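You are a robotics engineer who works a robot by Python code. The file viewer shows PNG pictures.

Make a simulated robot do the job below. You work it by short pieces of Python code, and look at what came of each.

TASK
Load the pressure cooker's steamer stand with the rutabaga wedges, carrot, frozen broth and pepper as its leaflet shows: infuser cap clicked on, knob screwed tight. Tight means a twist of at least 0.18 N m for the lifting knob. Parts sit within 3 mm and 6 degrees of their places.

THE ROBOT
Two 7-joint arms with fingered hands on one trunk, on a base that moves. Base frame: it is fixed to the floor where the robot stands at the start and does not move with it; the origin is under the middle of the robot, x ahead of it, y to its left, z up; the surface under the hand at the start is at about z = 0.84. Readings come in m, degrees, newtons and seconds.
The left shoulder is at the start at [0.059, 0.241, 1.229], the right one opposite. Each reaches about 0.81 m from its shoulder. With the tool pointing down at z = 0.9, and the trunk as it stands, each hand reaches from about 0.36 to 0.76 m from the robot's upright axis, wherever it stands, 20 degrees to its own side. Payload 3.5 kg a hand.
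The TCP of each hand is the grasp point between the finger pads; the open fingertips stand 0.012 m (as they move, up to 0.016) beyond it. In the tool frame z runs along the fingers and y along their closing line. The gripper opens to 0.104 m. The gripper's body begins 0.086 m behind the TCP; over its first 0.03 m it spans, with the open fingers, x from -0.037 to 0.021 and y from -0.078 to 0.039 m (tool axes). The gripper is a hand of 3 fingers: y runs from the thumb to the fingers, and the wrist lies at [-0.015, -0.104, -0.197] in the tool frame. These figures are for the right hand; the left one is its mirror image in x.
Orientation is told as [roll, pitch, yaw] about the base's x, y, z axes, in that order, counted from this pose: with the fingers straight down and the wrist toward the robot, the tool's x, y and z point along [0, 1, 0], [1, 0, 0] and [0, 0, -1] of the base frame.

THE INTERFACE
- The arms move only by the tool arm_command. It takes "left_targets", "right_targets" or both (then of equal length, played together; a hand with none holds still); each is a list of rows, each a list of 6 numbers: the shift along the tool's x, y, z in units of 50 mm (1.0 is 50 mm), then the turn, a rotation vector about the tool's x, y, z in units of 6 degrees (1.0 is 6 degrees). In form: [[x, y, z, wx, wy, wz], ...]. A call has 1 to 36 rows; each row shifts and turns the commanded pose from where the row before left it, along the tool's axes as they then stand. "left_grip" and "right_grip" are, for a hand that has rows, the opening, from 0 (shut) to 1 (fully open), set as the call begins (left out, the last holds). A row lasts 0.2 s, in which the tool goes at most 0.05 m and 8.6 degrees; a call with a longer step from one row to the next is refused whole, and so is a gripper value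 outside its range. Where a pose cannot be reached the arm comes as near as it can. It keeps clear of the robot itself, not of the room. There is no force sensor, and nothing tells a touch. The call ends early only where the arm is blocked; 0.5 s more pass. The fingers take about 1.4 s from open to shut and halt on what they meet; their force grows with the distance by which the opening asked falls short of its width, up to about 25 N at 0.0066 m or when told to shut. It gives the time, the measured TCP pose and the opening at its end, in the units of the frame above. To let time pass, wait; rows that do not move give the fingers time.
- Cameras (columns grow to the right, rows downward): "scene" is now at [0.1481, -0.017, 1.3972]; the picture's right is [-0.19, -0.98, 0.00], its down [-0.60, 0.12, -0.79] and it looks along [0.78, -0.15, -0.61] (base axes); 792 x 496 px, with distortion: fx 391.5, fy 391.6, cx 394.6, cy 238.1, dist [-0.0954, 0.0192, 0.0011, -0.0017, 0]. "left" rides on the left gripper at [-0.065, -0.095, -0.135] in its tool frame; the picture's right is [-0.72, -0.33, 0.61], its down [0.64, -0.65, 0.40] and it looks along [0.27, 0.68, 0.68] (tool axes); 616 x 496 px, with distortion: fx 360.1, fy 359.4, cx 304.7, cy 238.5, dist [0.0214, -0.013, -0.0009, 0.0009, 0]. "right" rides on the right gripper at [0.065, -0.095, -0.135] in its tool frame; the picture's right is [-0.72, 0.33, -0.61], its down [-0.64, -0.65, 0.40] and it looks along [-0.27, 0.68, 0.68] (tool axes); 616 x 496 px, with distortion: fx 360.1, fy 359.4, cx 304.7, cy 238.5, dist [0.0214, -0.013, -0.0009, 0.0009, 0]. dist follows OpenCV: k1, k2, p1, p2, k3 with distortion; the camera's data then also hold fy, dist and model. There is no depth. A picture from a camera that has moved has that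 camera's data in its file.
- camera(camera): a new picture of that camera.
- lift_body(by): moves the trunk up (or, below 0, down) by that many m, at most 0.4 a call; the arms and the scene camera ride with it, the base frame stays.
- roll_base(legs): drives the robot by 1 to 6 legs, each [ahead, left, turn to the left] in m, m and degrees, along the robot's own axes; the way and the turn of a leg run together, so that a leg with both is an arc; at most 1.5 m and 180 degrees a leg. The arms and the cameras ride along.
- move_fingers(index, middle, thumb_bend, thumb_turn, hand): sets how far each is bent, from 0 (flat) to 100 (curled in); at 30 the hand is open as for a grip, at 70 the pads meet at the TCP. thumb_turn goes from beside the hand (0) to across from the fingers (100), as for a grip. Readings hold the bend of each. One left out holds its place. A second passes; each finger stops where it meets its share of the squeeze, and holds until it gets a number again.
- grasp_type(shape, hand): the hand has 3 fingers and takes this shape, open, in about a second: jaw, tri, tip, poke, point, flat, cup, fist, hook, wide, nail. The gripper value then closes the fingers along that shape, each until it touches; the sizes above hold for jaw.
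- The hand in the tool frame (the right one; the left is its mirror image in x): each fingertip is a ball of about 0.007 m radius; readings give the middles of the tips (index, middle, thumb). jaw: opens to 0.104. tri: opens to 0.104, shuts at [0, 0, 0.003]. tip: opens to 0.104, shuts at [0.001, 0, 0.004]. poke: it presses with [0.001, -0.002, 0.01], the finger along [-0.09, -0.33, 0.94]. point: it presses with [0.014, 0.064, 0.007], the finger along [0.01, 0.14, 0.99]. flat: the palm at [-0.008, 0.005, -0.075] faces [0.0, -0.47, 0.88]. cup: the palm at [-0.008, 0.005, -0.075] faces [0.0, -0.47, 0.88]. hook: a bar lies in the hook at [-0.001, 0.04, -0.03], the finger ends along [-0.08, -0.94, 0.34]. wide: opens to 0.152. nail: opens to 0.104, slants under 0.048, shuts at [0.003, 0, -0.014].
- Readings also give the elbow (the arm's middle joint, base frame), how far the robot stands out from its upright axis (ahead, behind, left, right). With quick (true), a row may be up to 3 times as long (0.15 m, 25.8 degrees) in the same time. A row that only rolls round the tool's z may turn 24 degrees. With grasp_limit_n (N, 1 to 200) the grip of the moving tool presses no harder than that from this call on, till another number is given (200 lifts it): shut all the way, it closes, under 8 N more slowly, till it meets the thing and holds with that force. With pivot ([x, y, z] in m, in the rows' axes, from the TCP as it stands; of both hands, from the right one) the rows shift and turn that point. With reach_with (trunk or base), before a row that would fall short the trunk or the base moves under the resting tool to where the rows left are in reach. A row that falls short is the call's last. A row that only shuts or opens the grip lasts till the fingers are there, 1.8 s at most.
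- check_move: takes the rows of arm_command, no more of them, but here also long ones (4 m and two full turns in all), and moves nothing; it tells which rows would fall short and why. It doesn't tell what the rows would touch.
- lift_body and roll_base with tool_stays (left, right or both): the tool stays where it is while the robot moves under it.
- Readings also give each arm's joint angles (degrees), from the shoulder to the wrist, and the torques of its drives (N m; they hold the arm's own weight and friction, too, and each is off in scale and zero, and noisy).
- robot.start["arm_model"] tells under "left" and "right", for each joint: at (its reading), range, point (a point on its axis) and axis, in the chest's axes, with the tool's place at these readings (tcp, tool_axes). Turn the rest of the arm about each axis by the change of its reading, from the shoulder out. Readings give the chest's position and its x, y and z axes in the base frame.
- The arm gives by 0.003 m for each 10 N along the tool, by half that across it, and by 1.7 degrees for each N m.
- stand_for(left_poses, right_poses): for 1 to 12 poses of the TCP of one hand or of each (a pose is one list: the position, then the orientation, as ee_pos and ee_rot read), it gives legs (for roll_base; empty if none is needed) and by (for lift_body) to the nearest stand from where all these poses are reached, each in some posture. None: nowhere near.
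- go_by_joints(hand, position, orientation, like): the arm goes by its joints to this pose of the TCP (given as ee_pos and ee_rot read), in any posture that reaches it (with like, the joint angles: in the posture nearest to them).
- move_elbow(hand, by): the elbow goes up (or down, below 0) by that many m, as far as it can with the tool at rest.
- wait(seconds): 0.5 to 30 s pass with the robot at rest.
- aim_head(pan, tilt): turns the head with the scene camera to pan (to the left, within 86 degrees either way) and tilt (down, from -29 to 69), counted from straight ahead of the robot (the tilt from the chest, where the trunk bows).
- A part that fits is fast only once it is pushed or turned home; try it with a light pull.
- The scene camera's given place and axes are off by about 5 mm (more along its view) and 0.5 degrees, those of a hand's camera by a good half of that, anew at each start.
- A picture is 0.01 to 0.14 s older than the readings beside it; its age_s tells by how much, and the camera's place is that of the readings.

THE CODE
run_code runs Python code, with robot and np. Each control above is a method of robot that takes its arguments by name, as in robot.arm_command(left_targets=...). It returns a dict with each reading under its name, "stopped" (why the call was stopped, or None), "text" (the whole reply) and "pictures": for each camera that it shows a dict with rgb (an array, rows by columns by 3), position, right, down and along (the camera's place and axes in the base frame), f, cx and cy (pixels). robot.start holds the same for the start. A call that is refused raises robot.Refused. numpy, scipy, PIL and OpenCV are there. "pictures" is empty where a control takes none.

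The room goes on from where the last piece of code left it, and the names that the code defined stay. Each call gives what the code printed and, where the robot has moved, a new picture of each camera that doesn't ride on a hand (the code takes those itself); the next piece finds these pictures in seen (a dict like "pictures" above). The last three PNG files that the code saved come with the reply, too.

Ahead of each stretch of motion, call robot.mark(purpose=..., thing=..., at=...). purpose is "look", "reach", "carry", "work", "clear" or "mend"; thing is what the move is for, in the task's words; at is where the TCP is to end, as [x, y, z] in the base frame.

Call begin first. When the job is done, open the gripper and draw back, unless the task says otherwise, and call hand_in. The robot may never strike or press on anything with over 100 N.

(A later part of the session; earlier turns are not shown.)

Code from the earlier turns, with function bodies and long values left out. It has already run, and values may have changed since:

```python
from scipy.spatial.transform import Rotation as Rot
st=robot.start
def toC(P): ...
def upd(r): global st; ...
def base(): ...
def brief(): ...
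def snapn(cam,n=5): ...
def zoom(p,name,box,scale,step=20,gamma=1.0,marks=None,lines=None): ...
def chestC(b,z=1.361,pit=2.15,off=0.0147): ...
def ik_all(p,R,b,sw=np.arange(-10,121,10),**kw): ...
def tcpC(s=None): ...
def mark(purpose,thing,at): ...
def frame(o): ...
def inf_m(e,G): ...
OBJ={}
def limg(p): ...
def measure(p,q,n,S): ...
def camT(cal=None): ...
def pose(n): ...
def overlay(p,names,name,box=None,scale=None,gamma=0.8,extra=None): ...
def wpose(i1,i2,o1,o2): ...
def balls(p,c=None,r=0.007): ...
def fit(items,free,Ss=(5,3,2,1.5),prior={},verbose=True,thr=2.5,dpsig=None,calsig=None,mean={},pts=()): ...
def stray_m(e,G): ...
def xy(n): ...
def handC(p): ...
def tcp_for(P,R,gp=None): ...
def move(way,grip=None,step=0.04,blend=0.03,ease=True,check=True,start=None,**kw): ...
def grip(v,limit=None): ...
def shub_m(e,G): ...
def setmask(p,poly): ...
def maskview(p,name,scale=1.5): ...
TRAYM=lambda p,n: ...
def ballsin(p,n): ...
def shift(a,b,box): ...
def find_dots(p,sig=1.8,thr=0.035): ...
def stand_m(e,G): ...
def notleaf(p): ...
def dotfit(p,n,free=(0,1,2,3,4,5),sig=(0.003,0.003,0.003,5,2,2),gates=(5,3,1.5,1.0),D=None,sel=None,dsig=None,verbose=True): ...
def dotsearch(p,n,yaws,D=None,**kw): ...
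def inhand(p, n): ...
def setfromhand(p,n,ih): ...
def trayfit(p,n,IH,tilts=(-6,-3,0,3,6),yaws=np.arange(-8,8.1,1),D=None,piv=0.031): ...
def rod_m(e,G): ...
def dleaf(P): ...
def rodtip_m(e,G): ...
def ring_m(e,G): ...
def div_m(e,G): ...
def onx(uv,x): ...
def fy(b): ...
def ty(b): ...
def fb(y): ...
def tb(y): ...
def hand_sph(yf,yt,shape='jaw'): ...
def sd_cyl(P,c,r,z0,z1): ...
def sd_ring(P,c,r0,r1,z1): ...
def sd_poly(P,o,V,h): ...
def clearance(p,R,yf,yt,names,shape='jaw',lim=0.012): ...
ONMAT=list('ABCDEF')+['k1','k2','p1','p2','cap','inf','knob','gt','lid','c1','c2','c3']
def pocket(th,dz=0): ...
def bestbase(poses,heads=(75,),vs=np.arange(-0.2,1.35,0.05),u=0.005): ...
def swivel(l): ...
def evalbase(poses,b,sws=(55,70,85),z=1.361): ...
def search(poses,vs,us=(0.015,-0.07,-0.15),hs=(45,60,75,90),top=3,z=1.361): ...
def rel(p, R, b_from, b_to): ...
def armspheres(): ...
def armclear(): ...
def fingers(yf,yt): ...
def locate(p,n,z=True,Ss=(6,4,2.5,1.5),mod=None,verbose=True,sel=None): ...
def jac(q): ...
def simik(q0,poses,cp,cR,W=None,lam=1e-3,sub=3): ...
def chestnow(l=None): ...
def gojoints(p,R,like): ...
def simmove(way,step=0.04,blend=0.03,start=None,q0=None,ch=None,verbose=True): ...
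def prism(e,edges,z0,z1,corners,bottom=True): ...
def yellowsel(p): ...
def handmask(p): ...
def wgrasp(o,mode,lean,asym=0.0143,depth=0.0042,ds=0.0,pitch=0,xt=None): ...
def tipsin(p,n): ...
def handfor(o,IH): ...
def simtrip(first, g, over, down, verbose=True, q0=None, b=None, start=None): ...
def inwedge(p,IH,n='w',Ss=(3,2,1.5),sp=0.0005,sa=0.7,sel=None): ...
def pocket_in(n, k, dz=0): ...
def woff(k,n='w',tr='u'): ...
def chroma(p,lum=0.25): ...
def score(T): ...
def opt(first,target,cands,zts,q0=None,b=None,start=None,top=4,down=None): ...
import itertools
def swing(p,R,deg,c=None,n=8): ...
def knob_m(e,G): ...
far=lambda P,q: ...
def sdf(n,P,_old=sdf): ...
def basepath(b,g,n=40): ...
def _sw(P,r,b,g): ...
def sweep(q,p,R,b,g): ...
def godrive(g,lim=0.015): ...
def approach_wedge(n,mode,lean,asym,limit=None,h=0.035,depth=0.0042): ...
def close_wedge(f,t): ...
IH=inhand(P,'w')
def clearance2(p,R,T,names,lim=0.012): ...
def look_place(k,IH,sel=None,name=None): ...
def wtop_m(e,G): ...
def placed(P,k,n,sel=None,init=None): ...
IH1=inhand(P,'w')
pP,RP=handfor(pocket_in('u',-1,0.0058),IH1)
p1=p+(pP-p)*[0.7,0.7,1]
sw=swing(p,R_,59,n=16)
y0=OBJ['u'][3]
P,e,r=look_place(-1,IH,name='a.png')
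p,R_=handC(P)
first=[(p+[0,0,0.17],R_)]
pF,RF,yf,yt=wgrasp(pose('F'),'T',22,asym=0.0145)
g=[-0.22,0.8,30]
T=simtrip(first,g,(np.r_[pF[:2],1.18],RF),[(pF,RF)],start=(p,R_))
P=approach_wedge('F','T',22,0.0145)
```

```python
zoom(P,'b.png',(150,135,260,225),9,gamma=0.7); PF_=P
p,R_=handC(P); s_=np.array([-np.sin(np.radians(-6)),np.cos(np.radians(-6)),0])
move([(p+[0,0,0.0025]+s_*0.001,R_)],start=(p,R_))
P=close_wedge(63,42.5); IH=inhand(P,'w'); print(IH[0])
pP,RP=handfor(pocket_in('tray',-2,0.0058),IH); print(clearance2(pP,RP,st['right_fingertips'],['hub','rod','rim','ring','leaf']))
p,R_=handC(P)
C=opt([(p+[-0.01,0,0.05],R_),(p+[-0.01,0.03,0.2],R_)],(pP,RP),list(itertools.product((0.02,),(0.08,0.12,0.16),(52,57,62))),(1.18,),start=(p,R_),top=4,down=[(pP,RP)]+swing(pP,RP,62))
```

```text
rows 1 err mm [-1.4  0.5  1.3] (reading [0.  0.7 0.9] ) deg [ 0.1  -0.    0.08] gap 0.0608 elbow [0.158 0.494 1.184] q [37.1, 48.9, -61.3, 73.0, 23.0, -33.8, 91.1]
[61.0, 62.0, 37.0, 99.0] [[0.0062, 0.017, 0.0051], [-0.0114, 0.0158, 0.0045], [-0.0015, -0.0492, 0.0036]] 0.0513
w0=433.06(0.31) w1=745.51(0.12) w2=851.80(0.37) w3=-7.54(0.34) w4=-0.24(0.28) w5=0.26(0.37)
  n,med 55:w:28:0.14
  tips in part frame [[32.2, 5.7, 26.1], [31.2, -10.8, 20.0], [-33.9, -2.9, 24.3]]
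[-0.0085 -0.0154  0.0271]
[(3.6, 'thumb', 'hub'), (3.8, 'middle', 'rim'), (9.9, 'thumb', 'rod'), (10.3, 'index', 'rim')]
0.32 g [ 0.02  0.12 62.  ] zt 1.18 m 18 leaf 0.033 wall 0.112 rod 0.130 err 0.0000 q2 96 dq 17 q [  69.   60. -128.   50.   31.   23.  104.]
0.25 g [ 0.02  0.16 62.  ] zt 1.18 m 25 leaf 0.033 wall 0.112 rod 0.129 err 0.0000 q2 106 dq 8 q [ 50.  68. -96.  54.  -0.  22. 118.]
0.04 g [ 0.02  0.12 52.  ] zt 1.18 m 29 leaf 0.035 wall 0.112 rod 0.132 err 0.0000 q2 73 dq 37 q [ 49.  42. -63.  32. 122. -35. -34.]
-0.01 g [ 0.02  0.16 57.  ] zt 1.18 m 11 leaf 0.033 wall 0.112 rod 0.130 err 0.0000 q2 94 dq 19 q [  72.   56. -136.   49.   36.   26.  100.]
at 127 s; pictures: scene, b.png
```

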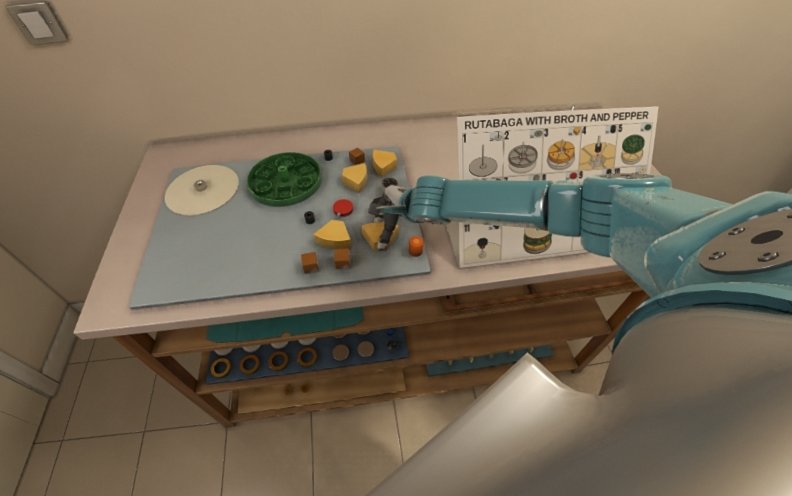

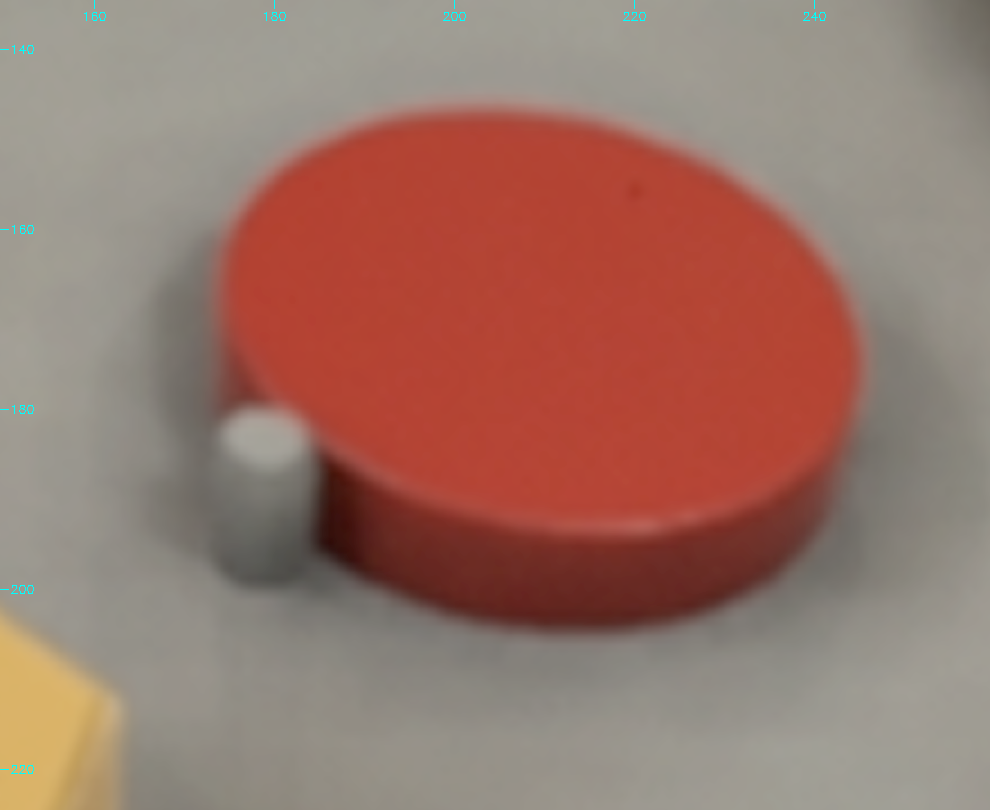

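```python
res=[]
for fi,first in enumerate(([(p+[-0.01,0,0.05],R_),(p+[-0.01,0.03,0.2],R_)],[(p+[-0.01,0,0.05],R_),(p+[-0.04,0.12,0.2],R_)],[(p+[-0.01,0,0.05],R_),(p+[-0.1,0.0,0.15],R_)])):
  for g in itertools.product((0.025,),(0.04,0.08,0.12),(52,57,62)):
    T=simtrip(first,g,(np.r_[pP[:2],1.18],RP),[(pP,RP)],verbose=False,start=(p,R_))
    c=simmove(swing(pP,RP,62,n=16),start=(pP,RP),q0=T['q'],ch=chestC(g),step=0.02,blend=0.002,verbose=False)
    print(fi,g,'leaf %.3f m %d'%(min(T['leaf'],c['leaf']),T['m']),T['q'].round(0),'swing err %.4f min|q6| %d dq %d'%(c['err'],np.abs(c['Q'][:,5]).min(),c['dq']),c['q'].round(0))
```

```text
0 (0.025, 0.04, 52) leaf 0.044 m 27 [ 43.  42. -61.  63.  16. -52. 115.] swing err 0.0111 min|q6| 18 dq 28 [ 54.  21.   9.  13.  50. -45. -38.]
0 (0.025, 0.04, 57) leaf 0.037 m 28 [ 38.  50. -60.  70.  16. -53. 120.] swing err 0.0000 min|q6| 14 dq 18 [ 53.  34. -57.  18. 116. -36. -35.]
0 (0.025, 0.04, 62) leaf 0.033 m 31 [ 34.  58. -61.  75.  17. -53. 127.] swing err 0.0000 min|q6| 6 dq 26 [ 46.  48. -64.  37. 122. -28. -25.]
0 (0.025, 0.08, 52) leaf 0.038 m 29 [ 38.  49. -60.  70.  16. -51. 117.] swing err 0.0000 min|q6| 14 dq 17 [ 54.  32. -58.  18. 117. -38. -38.]
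0 (0.025, 0.08, 57) leaf 0.035 m 32 [ 34.  57. -61.  76.  16. -51. 124.] swing err 0.0000 min|q6| 7 dq 27 [ 48.  47. -65.  37. 122. -30. -28.]
0 (0.025, 0.08, 62) leaf 0.033 m 33 [ 31.  65. -63.  80.  17. -50. 133.] swing err 0.0000 min|q6| 1 dq 16 [  76.   50. -147.   47.   52.   25.   98.]
0 (0.025, 0.12, 52) leaf 0.035 m 33 [ 35.  56. -60.  76.  16. -49. 120.] swing err 0.0000 min|q6| 7 dq 23 [ 49.  44. -64.  36. 122. -33. -32.]
0 (0.025, 0.12, 57) leaf 0.033 m 33 [ 31.  64. -63.  81.  16. -49. 129.] swing err 0.0000 min|q6| 3 dq 20 [  76.   48. -147.   46.   49.   27.   98.]
0 (0.025, 0.12, 62) leaf 0.033 m 29 [ 29.  71. -68.  85.  15. -47. 140.] swing err 0.0000 min|q6| 0 dq 8 [  68.   61. -124.   53.   26.   21.  105.]
1 (0.025, 0.04, 52) leaf 0.044 m 26 [ 42.  42. -58.  63.  15. -52. 114.] swing err 0.0111 min|q6| 19 dq 28 [ 54.  21.  10.  13.  48. -45. -38.]
1 (0.025, 0.04, 57) leaf 0.037 m 27 [ 37.  50. -57.  70.  16. -53. 119.] swing err 0.0000 min|q6| 15 dq 17 [ 53.  34. -55.  18. 115. -36. -35.]
1 (0.025, 0.04, 62) leaf 0.033 m 30 [ 32.  58. -58.  75.  17. -53. 126.] swing err 0.0000 min|q6| 8 dq 24 [ 46.  48. -62.  37. 120. -29. -25.]
1 (0.025, 0.08, 52) leaf 0.038 m 28 [ 37.  49. -58.  70.  15. -52. 116.] swing err 0.0000 min|q6| 15 dq 16 [ 54.  32. -56.  18. 115. -38. -38.]
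1 (0.025, 0.08, 57) leaf 0.035 m 31 [ 32.  57. -58.  76.  16. -52. 123.] swing err 0.0000 min|q6| 8 dq 23 [ 47.  46. -63.  37. 120. -30. -28.]
1 (0.025, 0.08, 62) leaf 0.033 m 30 [ 29.  65. -60.  80.  16. -50. 132.] swing err 0.0000 min|q6| 1 dq 20 [  76.   50. -147.   47.   52.   25.   98.]
1 (0.025, 0.12, 52) leaf 0.035 m 32 [ 33.  55. -58.  76.  16. -50. 119.] swing err 0.0000 min|q6| 9 dq 21 [ 48.  44. -63.  36. 120. -33. -31.]
1 (0.025, 0.12, 57) leaf 0.033 m 31 [ 29.  63. -60.  81.  16. -49. 128.] swing err 0.0001 min|q6| 4 dq 25 [  76.   48. -147.   46.   49.   27.   98.]
1 (0.025, 0.12, 62) leaf 0.033 m 27 [ 28.  71. -66.  85.  15. -47. 139.] swing err 0.0000 min|q6| 0 dq 9 [  69.   61. -126.   53.   29.   21.  103.]
2 (0.025, 0.04, 52) leaf 0.044 m 25 [ 41.  42. -57.  63.  14. -52. 113.] swing err 0.0111 min|q6| 19 dq 28 [ 54.  20.  11.  13.  48. -45. -38.]
2 (0.025, 0.04, 57) leaf 0.037 m 24 [ 36.  50. -56.  70.  15. -53. 118.] swing err 0.0000 min|q6| 15 dq 16 [ 53.  34. -54.  18. 114. -36. -35.]
2 (0.025, 0.04, 62) leaf 0.033 m 23 [ 31.  57. -56.  75.  16. -53. 125.] swing err 0.0000 min|q6| 9 dq 23 [ 45.  48. -61.  37. 119. -29. -25.]
2 (0.025, 0.08, 52) leaf 0.038 m 25 [ 36.  48. -56.  70.  15. -52. 115.] swing err 0.0000 min|q6| 15 dq 16 [ 54.  32. -55.  18. 114. -38. -37.]
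2 (0.025, 0.08, 57) leaf 0.035 m 23 [ 31.  56. -56.  76.  16. -52. 122.] swing err 0.0000 min|q6| 9 dq 21 [ 47.  46. -62.  37. 119. -31. -27.]
2 (0.025, 0.08, 62) leaf 0.033 m 22 [ 27.  64. -58.  80.  16. -51. 131.] swing err 0.0001 min|q6| 1 dq 24 [  76.   50. -147.   47.   52.   25.   98.]
2 (0.025, 0.12, 52) leaf 0.035 m 24 [ 32.  55. -56.  76.  15. -50. 118.] swing err 0.0000 min|q6| 10 dq 20 [ 48.  44. -62.  36. 119. -33. -31.]
2 (0.025, 0.12, 57) leaf 0.033 m 22 [ 28.  63. -57.  81.  15. -49. 127.] swing err 0.0000 min|q6| 5 dq 31 [  76.   48. -147.   46.   48.   27.   99.]
2 (0.025, 0.12, 62) leaf 0.033 m 20 [ 25.  71. -62.  85.  15. -47. 138.] swing err 0.0000 min|q6| 0 dq 10 [  70.   60. -129.   53.   33.   21.  101.]
at 127 s; pictures: none, as the robot has not moved
```

```python
g=[0.022,0.10,58]; first=[(p+[-0.01,0,0.05],R_),(p+[-0.04,0.1,0.2],R_)]
T=simtrip(first,g,(np.r_[pP[:2],1.18],RP),[(pP,RP)],start=(p,R_))
mark("carry","rutabaga wedge",pP)
move(T['way'],step=0.045,blend=0.05,start=(p,R_))
godrive(g)
def swingtest(dsw):
    p,R_=tcpC(); s0=swivel(st); so=ik_all(p,R_,base(),sw=[s0+dsw]); q=min(so,key=lambda s:np.abs(s['q']-st['right_joint angles']).sum())
    a=simmove([(pP+[0,0,0.16],RP),(pP,RP)],q0=q['q'],verbose=False); c=simmove(swing(pP,RP,61,n=16),start=(pP,RP),q0=a['q'],step=0.02,blend=0.002,verbose=False)
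    print(dsw,'elbow dz %.3f'%(q['elb'][2]-toC(st['right_elbow'])[2]),'leaf %.3f m %d'%(min(a['leaf'],c['leaf']),a['m']),a['q'].round(0),'swing err %.4f min|q6| %d dq %d'%(c['err'],np.abs(c['Q'][:,5]).min(),c['dq']),c['q'].round(0))
for d in(0,-8,-15,-22): swingtest(d)
```

```text
sim q [ 51.  82. -45. 107.  46. -79. 105.] err 0.0001 margin 32 (j4) leaf 0.060 wall 0.394 q2max 82 dq 8 elb [0.14 0.38 1.34]
sim q [ 30.  61. -59.  79.  16. -50. 127.] err 0.0000 margin 35 (j6) leaf 0.044 wall 0.121 q2max 82 dq 6 elb [ 0.51 -0.05  1.22]
sweep [0.033 0.121 0.131]
rows 13 err mm [-3.7 -3.   0.8] (reading [-0.9 -2.4  1.5] ) deg [-0.04 -0.13  0.28] gap 0.0512 elbow [0.135 0.379 1.336] q [53.1, 82.4, -46.8, 107.0, 46.9, -79.5, 103.8]
sweep clearance leaf, wall, rod [0.035 0.121 0.132]
base [ 0.027  0.092 57.6  ]
0 elbow dz 0.001 leaf 0.044 m 35 [ 32.  61. -60.  80.  16. -51. 126.] swing err 0.0000 min|q6| 6 dq 33 [ 46.  53. -67.  46. 122. -26. -23.]
-8 elbow dz -0.028 leaf 0.044 m 31 [ 18.  54. -36.  80.  12. -54. 113.] swing err 0.0000 min|q6| 17 dq 14 [ 39.  50. -51.  46. 107. -31. -19.]
-15 elbow dz -0.053 leaf 0.044 m 27 [ 14.  50. -25.  80.  10. -55. 106.] swing err 0.0000 min|q6| 21 dq 12 [ 37.  49. -43.  46. 101. -33. -18.]
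-22 elbow dz -0.077 leaf 0.042 m 23 [ 11.  45. -18.  80.   8. -56. 101.] swing err 0.0000 min|q6| 24 dq 10 [ 35.  47. -37.  46.  95. -35. -17.]
at 134 s; pictures: scene
```

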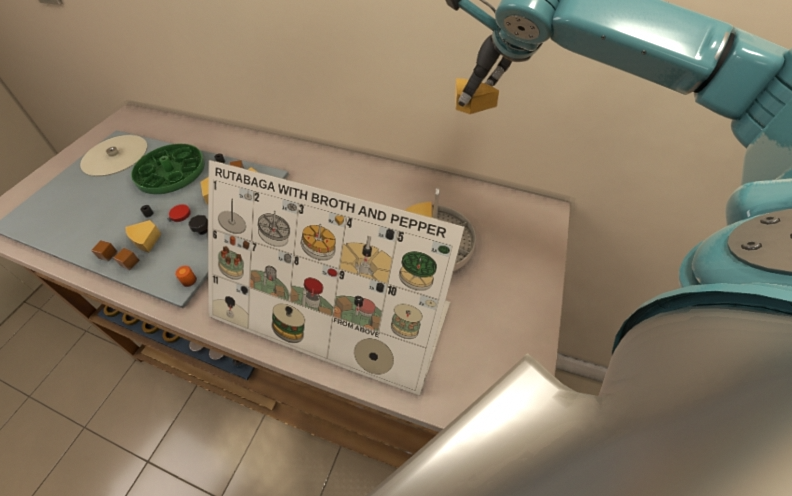

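```python
import inspect, time
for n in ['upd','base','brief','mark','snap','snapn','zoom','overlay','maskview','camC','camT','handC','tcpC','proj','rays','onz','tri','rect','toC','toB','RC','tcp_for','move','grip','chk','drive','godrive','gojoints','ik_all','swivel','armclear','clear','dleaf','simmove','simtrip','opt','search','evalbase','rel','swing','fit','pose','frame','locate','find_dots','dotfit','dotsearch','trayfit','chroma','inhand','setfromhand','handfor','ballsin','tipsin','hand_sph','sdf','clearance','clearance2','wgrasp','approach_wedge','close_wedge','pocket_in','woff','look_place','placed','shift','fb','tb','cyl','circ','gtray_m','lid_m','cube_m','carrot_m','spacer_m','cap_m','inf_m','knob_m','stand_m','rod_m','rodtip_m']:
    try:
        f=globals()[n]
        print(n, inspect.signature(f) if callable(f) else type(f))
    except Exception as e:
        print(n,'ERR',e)
brief()
print(OBJ)
print(IH)
print(ONMAT)
```

```text
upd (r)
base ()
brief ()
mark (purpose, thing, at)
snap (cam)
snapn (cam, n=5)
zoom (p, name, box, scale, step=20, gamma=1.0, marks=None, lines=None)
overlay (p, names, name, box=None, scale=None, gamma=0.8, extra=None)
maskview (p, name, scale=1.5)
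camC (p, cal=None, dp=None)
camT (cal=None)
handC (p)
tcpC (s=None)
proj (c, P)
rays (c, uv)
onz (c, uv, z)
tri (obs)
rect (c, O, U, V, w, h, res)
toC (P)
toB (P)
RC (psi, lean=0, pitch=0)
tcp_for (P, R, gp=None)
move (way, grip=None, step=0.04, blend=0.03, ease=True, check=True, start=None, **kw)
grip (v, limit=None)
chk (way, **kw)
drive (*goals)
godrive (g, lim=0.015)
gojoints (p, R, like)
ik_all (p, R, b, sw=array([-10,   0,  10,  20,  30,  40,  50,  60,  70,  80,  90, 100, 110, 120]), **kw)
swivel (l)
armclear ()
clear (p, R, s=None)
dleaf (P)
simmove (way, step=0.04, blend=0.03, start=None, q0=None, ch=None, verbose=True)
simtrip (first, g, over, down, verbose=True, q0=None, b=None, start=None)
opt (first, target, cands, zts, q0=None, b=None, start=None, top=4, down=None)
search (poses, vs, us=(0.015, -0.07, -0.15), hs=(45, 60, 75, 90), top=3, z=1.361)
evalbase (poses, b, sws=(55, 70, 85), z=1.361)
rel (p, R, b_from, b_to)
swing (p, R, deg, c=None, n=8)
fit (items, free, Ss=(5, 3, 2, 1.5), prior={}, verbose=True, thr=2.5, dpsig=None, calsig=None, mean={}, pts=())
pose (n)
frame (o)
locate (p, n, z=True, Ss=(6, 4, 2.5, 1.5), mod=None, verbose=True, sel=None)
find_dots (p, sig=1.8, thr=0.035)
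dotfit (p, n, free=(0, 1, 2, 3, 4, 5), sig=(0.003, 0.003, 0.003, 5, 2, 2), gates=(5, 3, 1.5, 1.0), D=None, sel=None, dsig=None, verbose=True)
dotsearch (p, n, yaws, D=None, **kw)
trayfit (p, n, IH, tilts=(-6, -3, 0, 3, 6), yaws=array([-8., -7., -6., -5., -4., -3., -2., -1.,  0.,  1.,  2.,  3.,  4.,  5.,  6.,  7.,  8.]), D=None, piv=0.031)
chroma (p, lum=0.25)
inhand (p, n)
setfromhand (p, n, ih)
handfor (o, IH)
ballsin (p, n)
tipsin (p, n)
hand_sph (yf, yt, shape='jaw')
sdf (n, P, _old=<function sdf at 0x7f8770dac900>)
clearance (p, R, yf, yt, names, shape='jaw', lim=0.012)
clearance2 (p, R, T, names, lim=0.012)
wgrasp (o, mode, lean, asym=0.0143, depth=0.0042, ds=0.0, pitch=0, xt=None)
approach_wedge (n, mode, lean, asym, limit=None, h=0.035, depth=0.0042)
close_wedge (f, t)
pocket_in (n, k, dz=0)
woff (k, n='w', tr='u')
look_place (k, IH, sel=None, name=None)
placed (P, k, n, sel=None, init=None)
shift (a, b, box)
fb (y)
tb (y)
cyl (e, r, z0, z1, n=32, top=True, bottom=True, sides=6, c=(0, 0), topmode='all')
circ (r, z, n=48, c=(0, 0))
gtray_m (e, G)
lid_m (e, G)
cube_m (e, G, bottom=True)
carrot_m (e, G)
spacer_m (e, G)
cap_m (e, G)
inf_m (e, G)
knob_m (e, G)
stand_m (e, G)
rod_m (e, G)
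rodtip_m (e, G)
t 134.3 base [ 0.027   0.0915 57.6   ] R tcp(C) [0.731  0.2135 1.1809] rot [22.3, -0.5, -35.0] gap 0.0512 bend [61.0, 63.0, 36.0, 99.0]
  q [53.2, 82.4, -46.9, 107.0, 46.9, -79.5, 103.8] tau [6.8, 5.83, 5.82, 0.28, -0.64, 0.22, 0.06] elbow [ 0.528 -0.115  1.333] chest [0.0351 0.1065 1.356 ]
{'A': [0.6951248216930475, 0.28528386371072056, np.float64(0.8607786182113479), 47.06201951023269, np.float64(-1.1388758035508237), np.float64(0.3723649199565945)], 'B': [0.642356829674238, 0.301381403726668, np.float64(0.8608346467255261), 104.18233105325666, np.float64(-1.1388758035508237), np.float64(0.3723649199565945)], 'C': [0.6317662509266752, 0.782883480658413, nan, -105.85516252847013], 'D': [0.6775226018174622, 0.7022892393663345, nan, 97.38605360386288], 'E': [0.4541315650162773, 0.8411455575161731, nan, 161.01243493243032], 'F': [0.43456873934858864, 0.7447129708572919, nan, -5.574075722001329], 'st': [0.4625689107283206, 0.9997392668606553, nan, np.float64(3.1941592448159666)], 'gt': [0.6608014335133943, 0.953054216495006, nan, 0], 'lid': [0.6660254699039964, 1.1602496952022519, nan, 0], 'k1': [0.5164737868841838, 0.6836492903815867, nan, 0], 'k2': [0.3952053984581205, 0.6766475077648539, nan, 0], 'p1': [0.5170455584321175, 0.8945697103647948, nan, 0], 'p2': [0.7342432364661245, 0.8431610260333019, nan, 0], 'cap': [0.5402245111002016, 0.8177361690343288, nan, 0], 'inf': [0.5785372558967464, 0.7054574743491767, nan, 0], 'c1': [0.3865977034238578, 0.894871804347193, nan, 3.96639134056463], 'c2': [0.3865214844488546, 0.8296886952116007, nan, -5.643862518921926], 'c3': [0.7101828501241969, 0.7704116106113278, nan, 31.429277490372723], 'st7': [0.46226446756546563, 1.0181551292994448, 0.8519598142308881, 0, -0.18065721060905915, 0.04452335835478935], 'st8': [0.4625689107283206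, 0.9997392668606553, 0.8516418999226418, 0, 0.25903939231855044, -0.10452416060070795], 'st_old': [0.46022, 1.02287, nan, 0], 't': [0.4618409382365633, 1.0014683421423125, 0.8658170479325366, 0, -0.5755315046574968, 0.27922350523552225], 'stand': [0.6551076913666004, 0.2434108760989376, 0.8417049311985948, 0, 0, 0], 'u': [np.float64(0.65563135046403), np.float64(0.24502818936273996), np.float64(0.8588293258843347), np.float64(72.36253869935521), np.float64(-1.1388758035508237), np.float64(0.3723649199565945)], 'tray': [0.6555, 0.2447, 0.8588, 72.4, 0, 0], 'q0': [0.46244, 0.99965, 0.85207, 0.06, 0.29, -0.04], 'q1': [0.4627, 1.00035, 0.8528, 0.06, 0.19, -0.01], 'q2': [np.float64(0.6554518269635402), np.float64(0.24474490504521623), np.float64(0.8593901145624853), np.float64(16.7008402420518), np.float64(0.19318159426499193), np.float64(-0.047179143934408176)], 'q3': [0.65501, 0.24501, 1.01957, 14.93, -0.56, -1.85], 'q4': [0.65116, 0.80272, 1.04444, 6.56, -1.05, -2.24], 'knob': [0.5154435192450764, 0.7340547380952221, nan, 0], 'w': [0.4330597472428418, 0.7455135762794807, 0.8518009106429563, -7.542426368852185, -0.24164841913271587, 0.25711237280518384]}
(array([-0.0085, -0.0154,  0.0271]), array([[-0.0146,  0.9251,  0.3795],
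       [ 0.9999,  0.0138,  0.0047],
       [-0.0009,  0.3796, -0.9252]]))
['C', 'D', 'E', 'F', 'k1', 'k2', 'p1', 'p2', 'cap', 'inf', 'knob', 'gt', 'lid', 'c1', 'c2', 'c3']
at 134 s; pictures: none, as the robot has not moved
```

```python
pP,RP=handfor(pocket_in('tray',-2,0.0058),IH)
print(pP)
a=simmove([(pP+[0,0,0.16],RP),(pP,RP)]+swing(pP,RP,60,n=16),step=0.03)
print(np.abs(a['Q'][:,5]).min())
mark('carry','rutabaga wedge',pP)
upd(robot.move_elbow(hand='right',by=-0.045)); brief()
a=simmove([(pP+[0,0,0.16],RP),(pP,RP)]+swing(pP,RP,60,n=16),step=0.03)
print(np.abs(a['Q'][:,5]).min()); print(a['Q'][::3].round(0))
```

```text
[0.7241 0.2236 0.896 ]
sim q [ 46.  53. -68.  47. 122. -25. -21.] err 0.0008 margin 35 (j6) leaf 0.043 wall 0.111 q2max 82 dq 43 elb [ 0.52 -0.    1.22]
5.80338137023007
t 135.5 base [ 0.027   0.0913 57.7   ] R tcp(C) [0.7309 0.2138 1.1809] rot [22.3, -0.5, -35.0] gap 0.0512 bend [61.0, 63.0, 36.0, 99.0]
  q [29.9, 74.8, -16.8, 106.9, 41.5, -86.0, 97.0] tau [7.18, 8.58, 4.97, 0.73, -0.76, 0.16, 0.06] elbow [ 0.528 -0.106  1.292] chest [0.035  0.1069 1.3556]
sim q [ 38.  50. -48.  47. 104. -31. -16.] err 0.0000 margin 29 (j6) leaf 0.043 wall 0.111 q2max 74 dq 19 elb [ 0.51 -0.01  1.2 ]
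19.328368717656115
[[ 30.  75. -17. 107.  42. -86.  97.]
 [ 22.  72. -20. 106.  34. -78. 103.]
 [ 17.  65. -24.  99.  25. -70. 107.]
 [ 15.  56. -29.  87.  15. -60. 109.]
 [ 17.  54. -32.  78.  15. -47. 102.]
 [ 22.  56. -39.  72.  28. -33.  84.]
 [ 32.  57. -52.  64.  55. -22.  54.]
 [ 37.  54. -54.  53.  96. -24.   2.]]
at 136 s; pictures: scene
```

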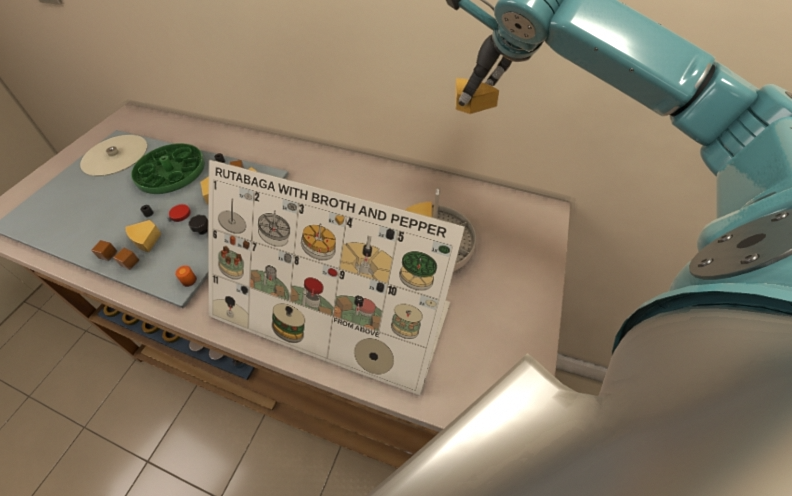

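```python
move([(pP+[0,0,0.16],RP),(pP+[0,0,0.04],RP)],step=0.035)
P,e,r=look_place(-2,IH,name='o1.png')
```

```text
rows 9 err mm [-1.7  0.   1.7] (reading [ 0.2 -0.3  1.5] ) deg [-0.05 -0.04  0.18] gap 0.0512 elbow [ 0.49 -0.08  1.19] q [15.0, 56.0, -27.8, 87.4, 14.9, -60.1, 108.2]
dots 56 u 15 of 39 med 0.17 [653.34 244.06 859.06] [72.51 -2.04  0.41] sd [0.14 0.13 0.72 0.13 0.43 0.58]
w0=707.07(0.38) w1=229.62(0.12) w2=908.91(0.46) w3=-15.27(0.44) w4=-0.30(0.68) w5=-0.18(0.68)
  in-hand change [-0.5 -1.2  0.2]
  in pocket -2: radial, tangential, height mm [-0.7 -1.6 46.7] deg [ 1.8 -0.1 -0. ]
at 138 s; pictures: scene, o1.png
```

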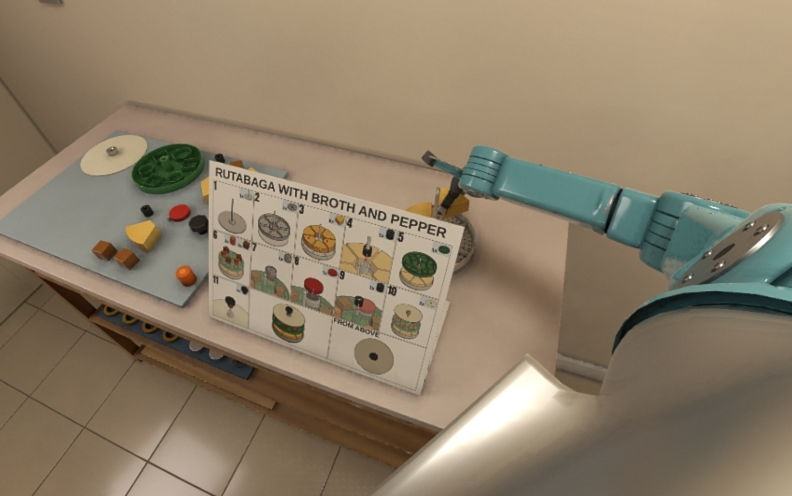

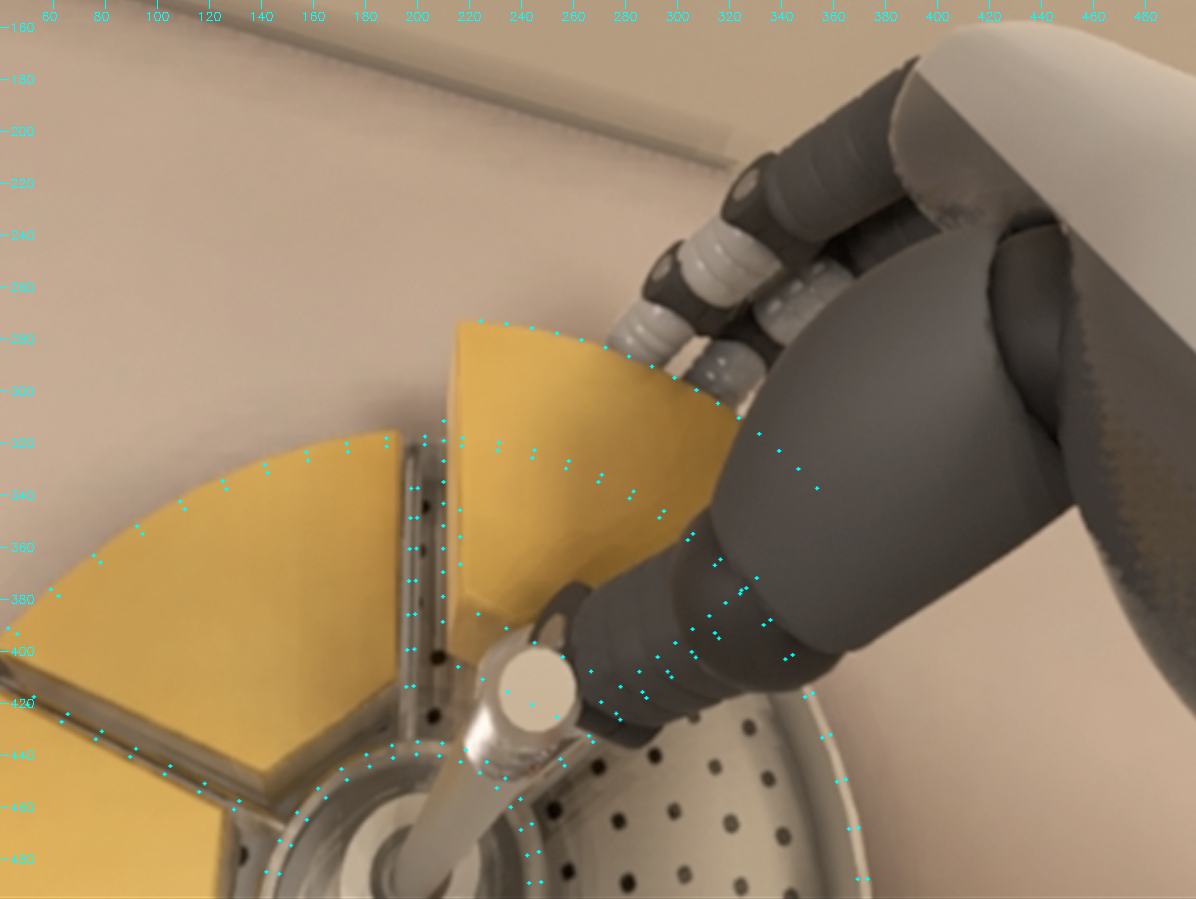

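```python
def lower_to(P,k,dz,frac,step=0.012):
    pp,R_=handC(P); pt,Rt=handfor(pocket_in('u',k,dz),inhand(P,'w'))
    # partial lateral correction of the wedge's centre
    tw=frame(pose('w'))[0]; tp=pocket_in('u',k,dz)[:3]; d=(tp-tw)*[1,1,0]; pt=pt-d*(1-frac)
    print('shift',((pt-pp)*1000).round(1),np.degrees(Rot.from_matrix(Rt@R_.T).as_rotvec()).round(1))
    move([(pt,Rt)],step=step,start=(pp,R_))
lower_to(P,-2,0.020,0.8)
P,e,r=look_place(-2,IH,name='o1.png')
```

```text
shift [  0.9   0.6 -26.7] [-1.7  0.6  0. ]
rows 4 err mm [ 0.7 -1.1 -0.3] (reading [ 1.7 -0.3 -0.5] ) deg [-0.25  0.3   0.02] gap 0.0512 elbow [ 0.483 -0.069  1.174] q [16.7, 52.6, -29.3, 81.5, 13.8, -58.3, 106.0]
dots 57 u 12 of 36 med 0.21 [653.37 244.29 859.52] [72.58 -2.31  0.89] sd [0.13 0.14 0.64 0.16 0.45 0.81]
w0=708.60(0.36) w1=227.90(0.12) w2=882.01(0.44) w3=-14.06(0.43) w4=-2.46(0.63) w5=0.73(0.44)
  in-hand change [-0.6 -0.8  0.1]
  in pocket -2: radial, tangential, height mm [ 1.  -2.3 19.7] deg [-0.1 -0.2  1.1]
at 139 s; pictures: scene, o1.png
```

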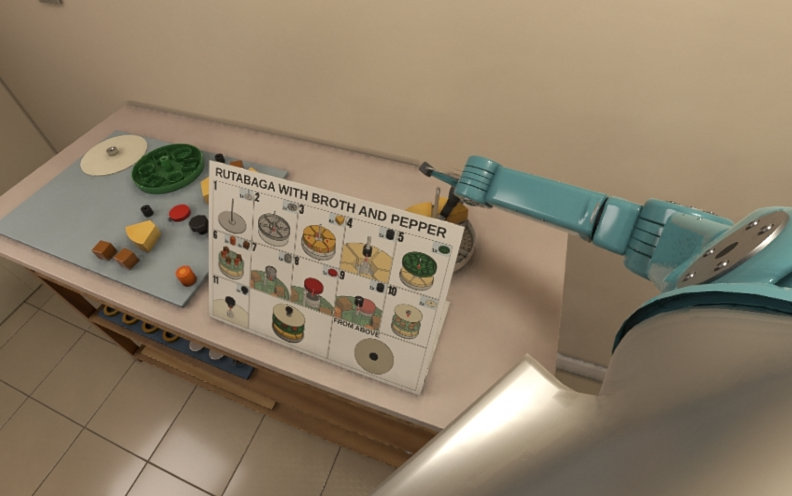

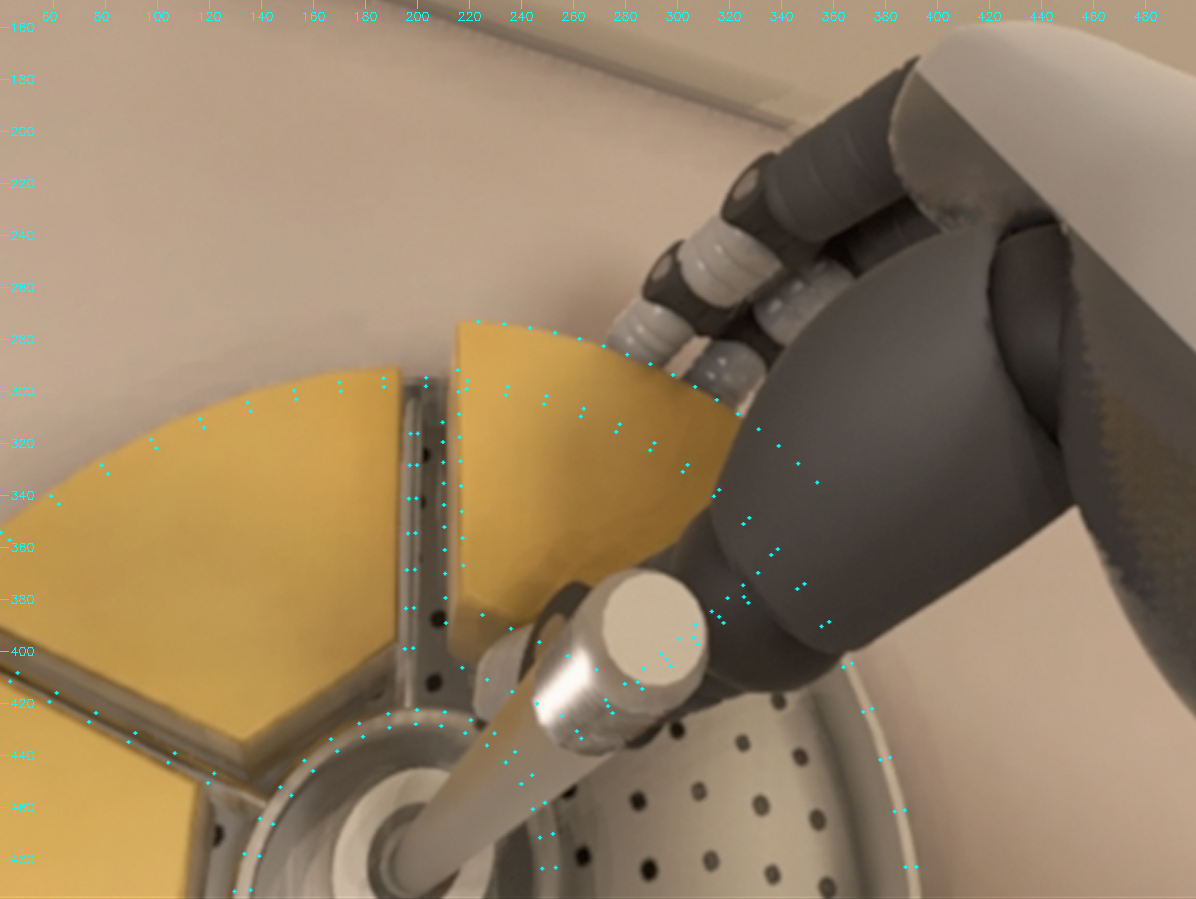

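```python
def lower_to(P,k,dz,frac,step=0.012,early=None):
    pp,R_=handC(P); pt,Rt=handfor(pocket_in('u',k,dz),inhand(P,'w'))
    tw=frame(pose('w'))[0]; tp=pocket_in('u',k,dz)[:3]; d=(tp-tw)*[1,1,0]; pt=pt-d*(1-frac)
    print('shift',((pt-pp)*1000).round(1),np.degrees(Rot.from_matrix(Rt@R_.T).as_rotvec()).round(1))
    way=[(pt,Rt)] if early is None else [(np.r_[pt[:2],pp[2]-early],Rt),(pt,Rt)]
    move(way,step=step,blend=0.002,start=(pp,R_))
lower_to(P,-2,0.0058,0.85,step=0.006,early=0.004)
P,e,r=look_place(-2,IH,name='o1.png')
```

```text
shift [ -0.6   1.1 -14. ] [ 0.1  0.1 -1.1]
rows 4 err mm [ 0.1  0.5 -2. ] (reading [ 1.1  1.8 -0.2] ) deg [ 0.05 -0.12 -0.01] gap 0.0512 elbow [ 0.479 -0.061  1.168] q [17.3, 50.3, -29.8, 78.6, 11.7, -57.4, 106.9]
dots 58 u 13 of 29 med 0.29 [653.16 244.41 858.41] [72.49 -1.83  0.96] sd [0.16 0.16 0.68 0.13 0.37 0.52]
w0=708.19(0.36) w1=229.63(0.10) w2=865.89(0.44) w3=-15.69(0.35) w4=-2.01(0.60) w5=1.08(0.44)
  in-hand change [-0.9 -0.7  0.1]
  in pocket -2: radial, tangential, height mm [ 0.4 -0.   4.9] deg [-0.2  0.1 -0.4]
at 140 s; pictures: scene, o1.png
```

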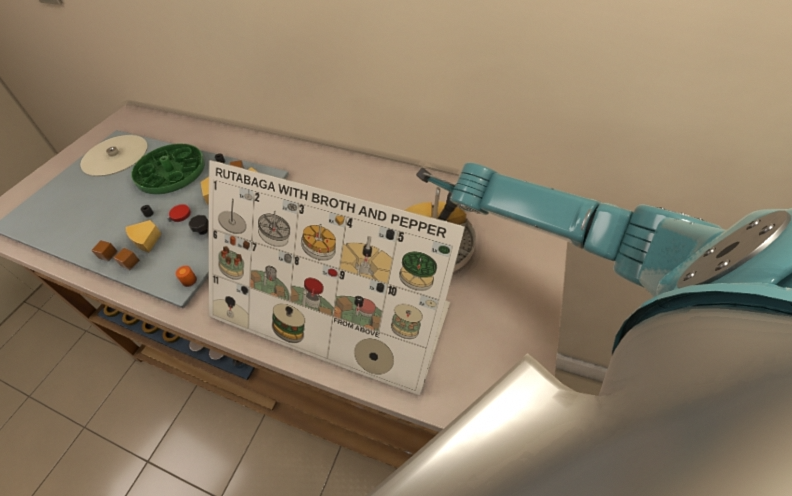

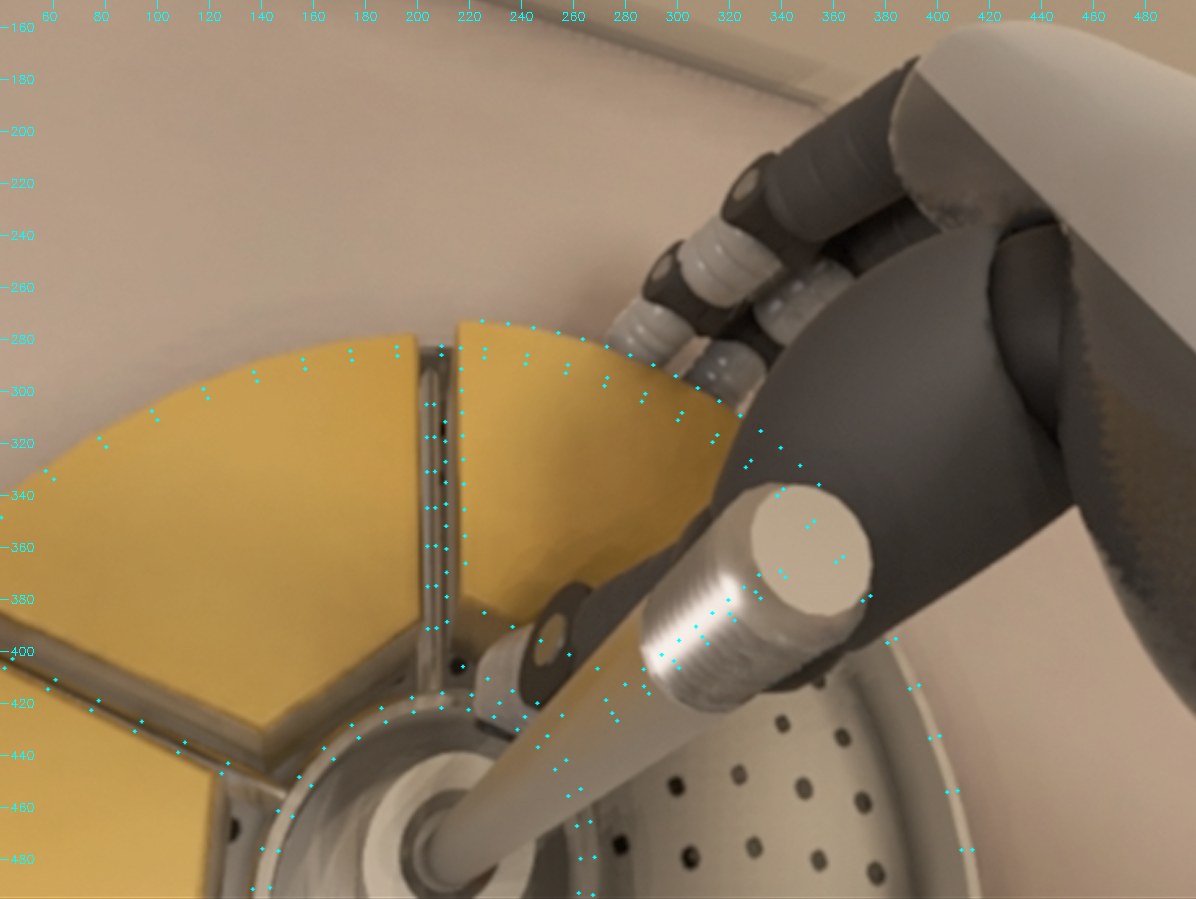

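```python
pp,R_=handC(P); way=swing(pp,R_,60,n=16)
a=simmove(way,step=0.02,blend=0.002,start=(pp,R_)); print(np.abs(a['Q'][:,5]).min())
y0=pose('u')[3]
mark('work','steel tray with the wedge',way[-1][0])
move(way,step=0.02,blend=0.002,start=(pp,R_))
P=snapn('right',2)
OBJ['u']=[0.6555,0.2447,0.8588,y0+58,0,0]
dotsearch(P,'u',y0+np.arange(50,63,0.5),sig=(0.002,0.002,0.0012,3,1.5,1.5))
P,e,r=look_place(-2,IH,name='o1.png')
```

```text
sim q [ 37.  51. -48.  51.  95. -30.  -7.] err 0.0000 margin 48 (j4) leaf 0.043 wall 0.113 q2max 55 dq 10 elb [ 0.51 -0.01  1.2 ]
22.96463153409215
rows 19 err mm [4.9 1.5 1.4] (reading [3.2 1.6 1.6] ) deg [ 0.26  0.07 -0.06] gap 0.0513 elbow [ 0.506 -0.003  1.194] q [37.6, 49.8, -47.2, 48.8, 95.7, -30.3, -9.3]
dots 59 u 10 of 28 med 0.11 [657.22 245.24 859.33] [130.57  -1.16  -1.15] sd [0.28 0.15 0.99 0.15 0.86 0.54]
dots 60 u 12 of 30 med 0.19 [657.3  245.35 859.43] [130.5   -0.37  -1.12] sd [0.18 0.12 0.67 0.14 0.77 0.5 ]
w0=697.35(0.18) w1=287.62(0.35) w2=867.55(0.49) w3=42.88(0.43) w4=-1.21(0.61) w5=-1.36(0.59)
  in-hand change [ 0.7 -0.5  0.3]
  in pocket -2: radial, tangential, height mm [1.7 3.7 4.6] deg [-0.8  0.4  0.1]
at 144 s; pictures: scene, o1.png
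```

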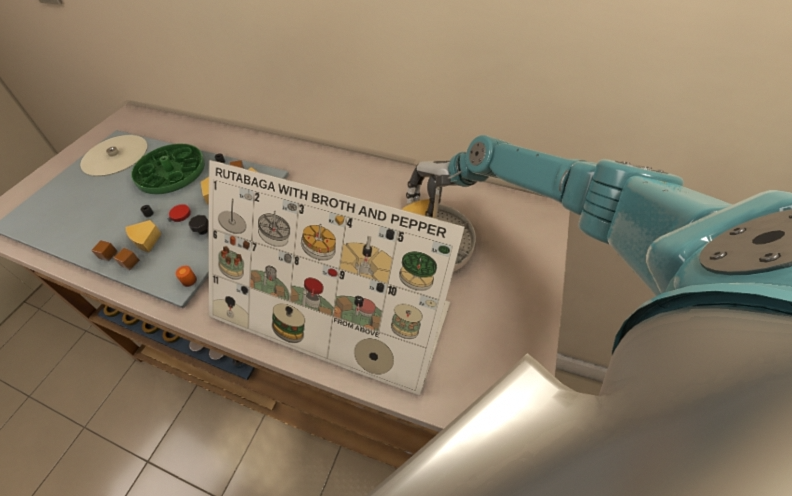

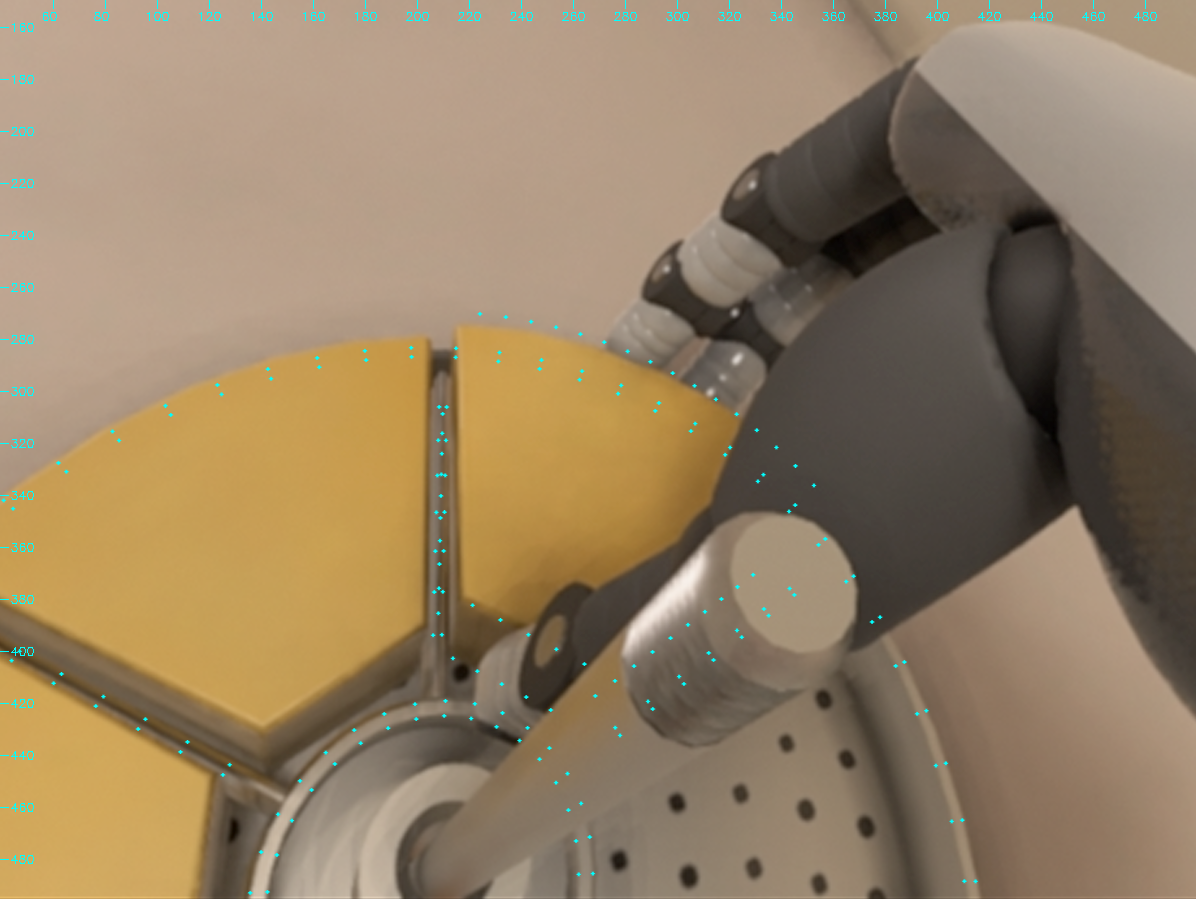

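```python
IH2=(IH[0]+np.array([-0.0007,-0.0008,0.0001]),IH[1])
setfromhand(P,'w',IH2); e,r=woff(-2)
pp,R_=handC(P); p2,R2_=swing(pp,R_,-1.8,n=1)[0]; p2=p2+[0,0,-0.0015]
mark('carry','rutabaga wedge',p2)
move([(p2,R2_)],start=(pp,R_))
mark('clear','rutabaga wedge',p2)
upd(robot.move_fingers(index=56,middle=56,thumb_bend=37,hand='right'))
P=snapn('right',2); dotfit(P,'u',sig=(0.002,0.002,0.0012,3,1.5,1.5))
placed(P,-2,'F'); placed(P,-1,'A')
overlay(P,[('F',wtop_m),('A',wtop_m),'u',('u',div_m),('u',ring_m)],'o1.png',box=(40,150,500,496),scale=2.6)
```

```text
in pocket -2: radial, tangential, height mm [1.5 2.4 4.3] deg [-0.8  0.7  1. ]
rows 2 err mm [-1.2 -0.2 -0.6] (reading [-2.7  0.5  0.2] ) deg [-0.05  0.01  0.19] gap 0.0513 elbow [ 0.506 -0.01   1.198] q [37.1, 50.5, -48.1, 50.1, 94.0, -28.6, -5.4]
dots 61 u 11 of 28 med 0.20 [656.86 244.32 858.35] [129.89  -1.96  -0.88] sd [0.26 0.12 0.81 0.15 0.8  0.49]
  in pocket -2: radial, tangential, height mm [1.9 2.  0.1] deg [-0.  -0.   0.6]
  in pocket -1: radial, tangential, height mm [-0.  -0.1 -0. ] deg [ 0.  -0.   1.7]
at 146 s; pictures: scene, o1.png
```

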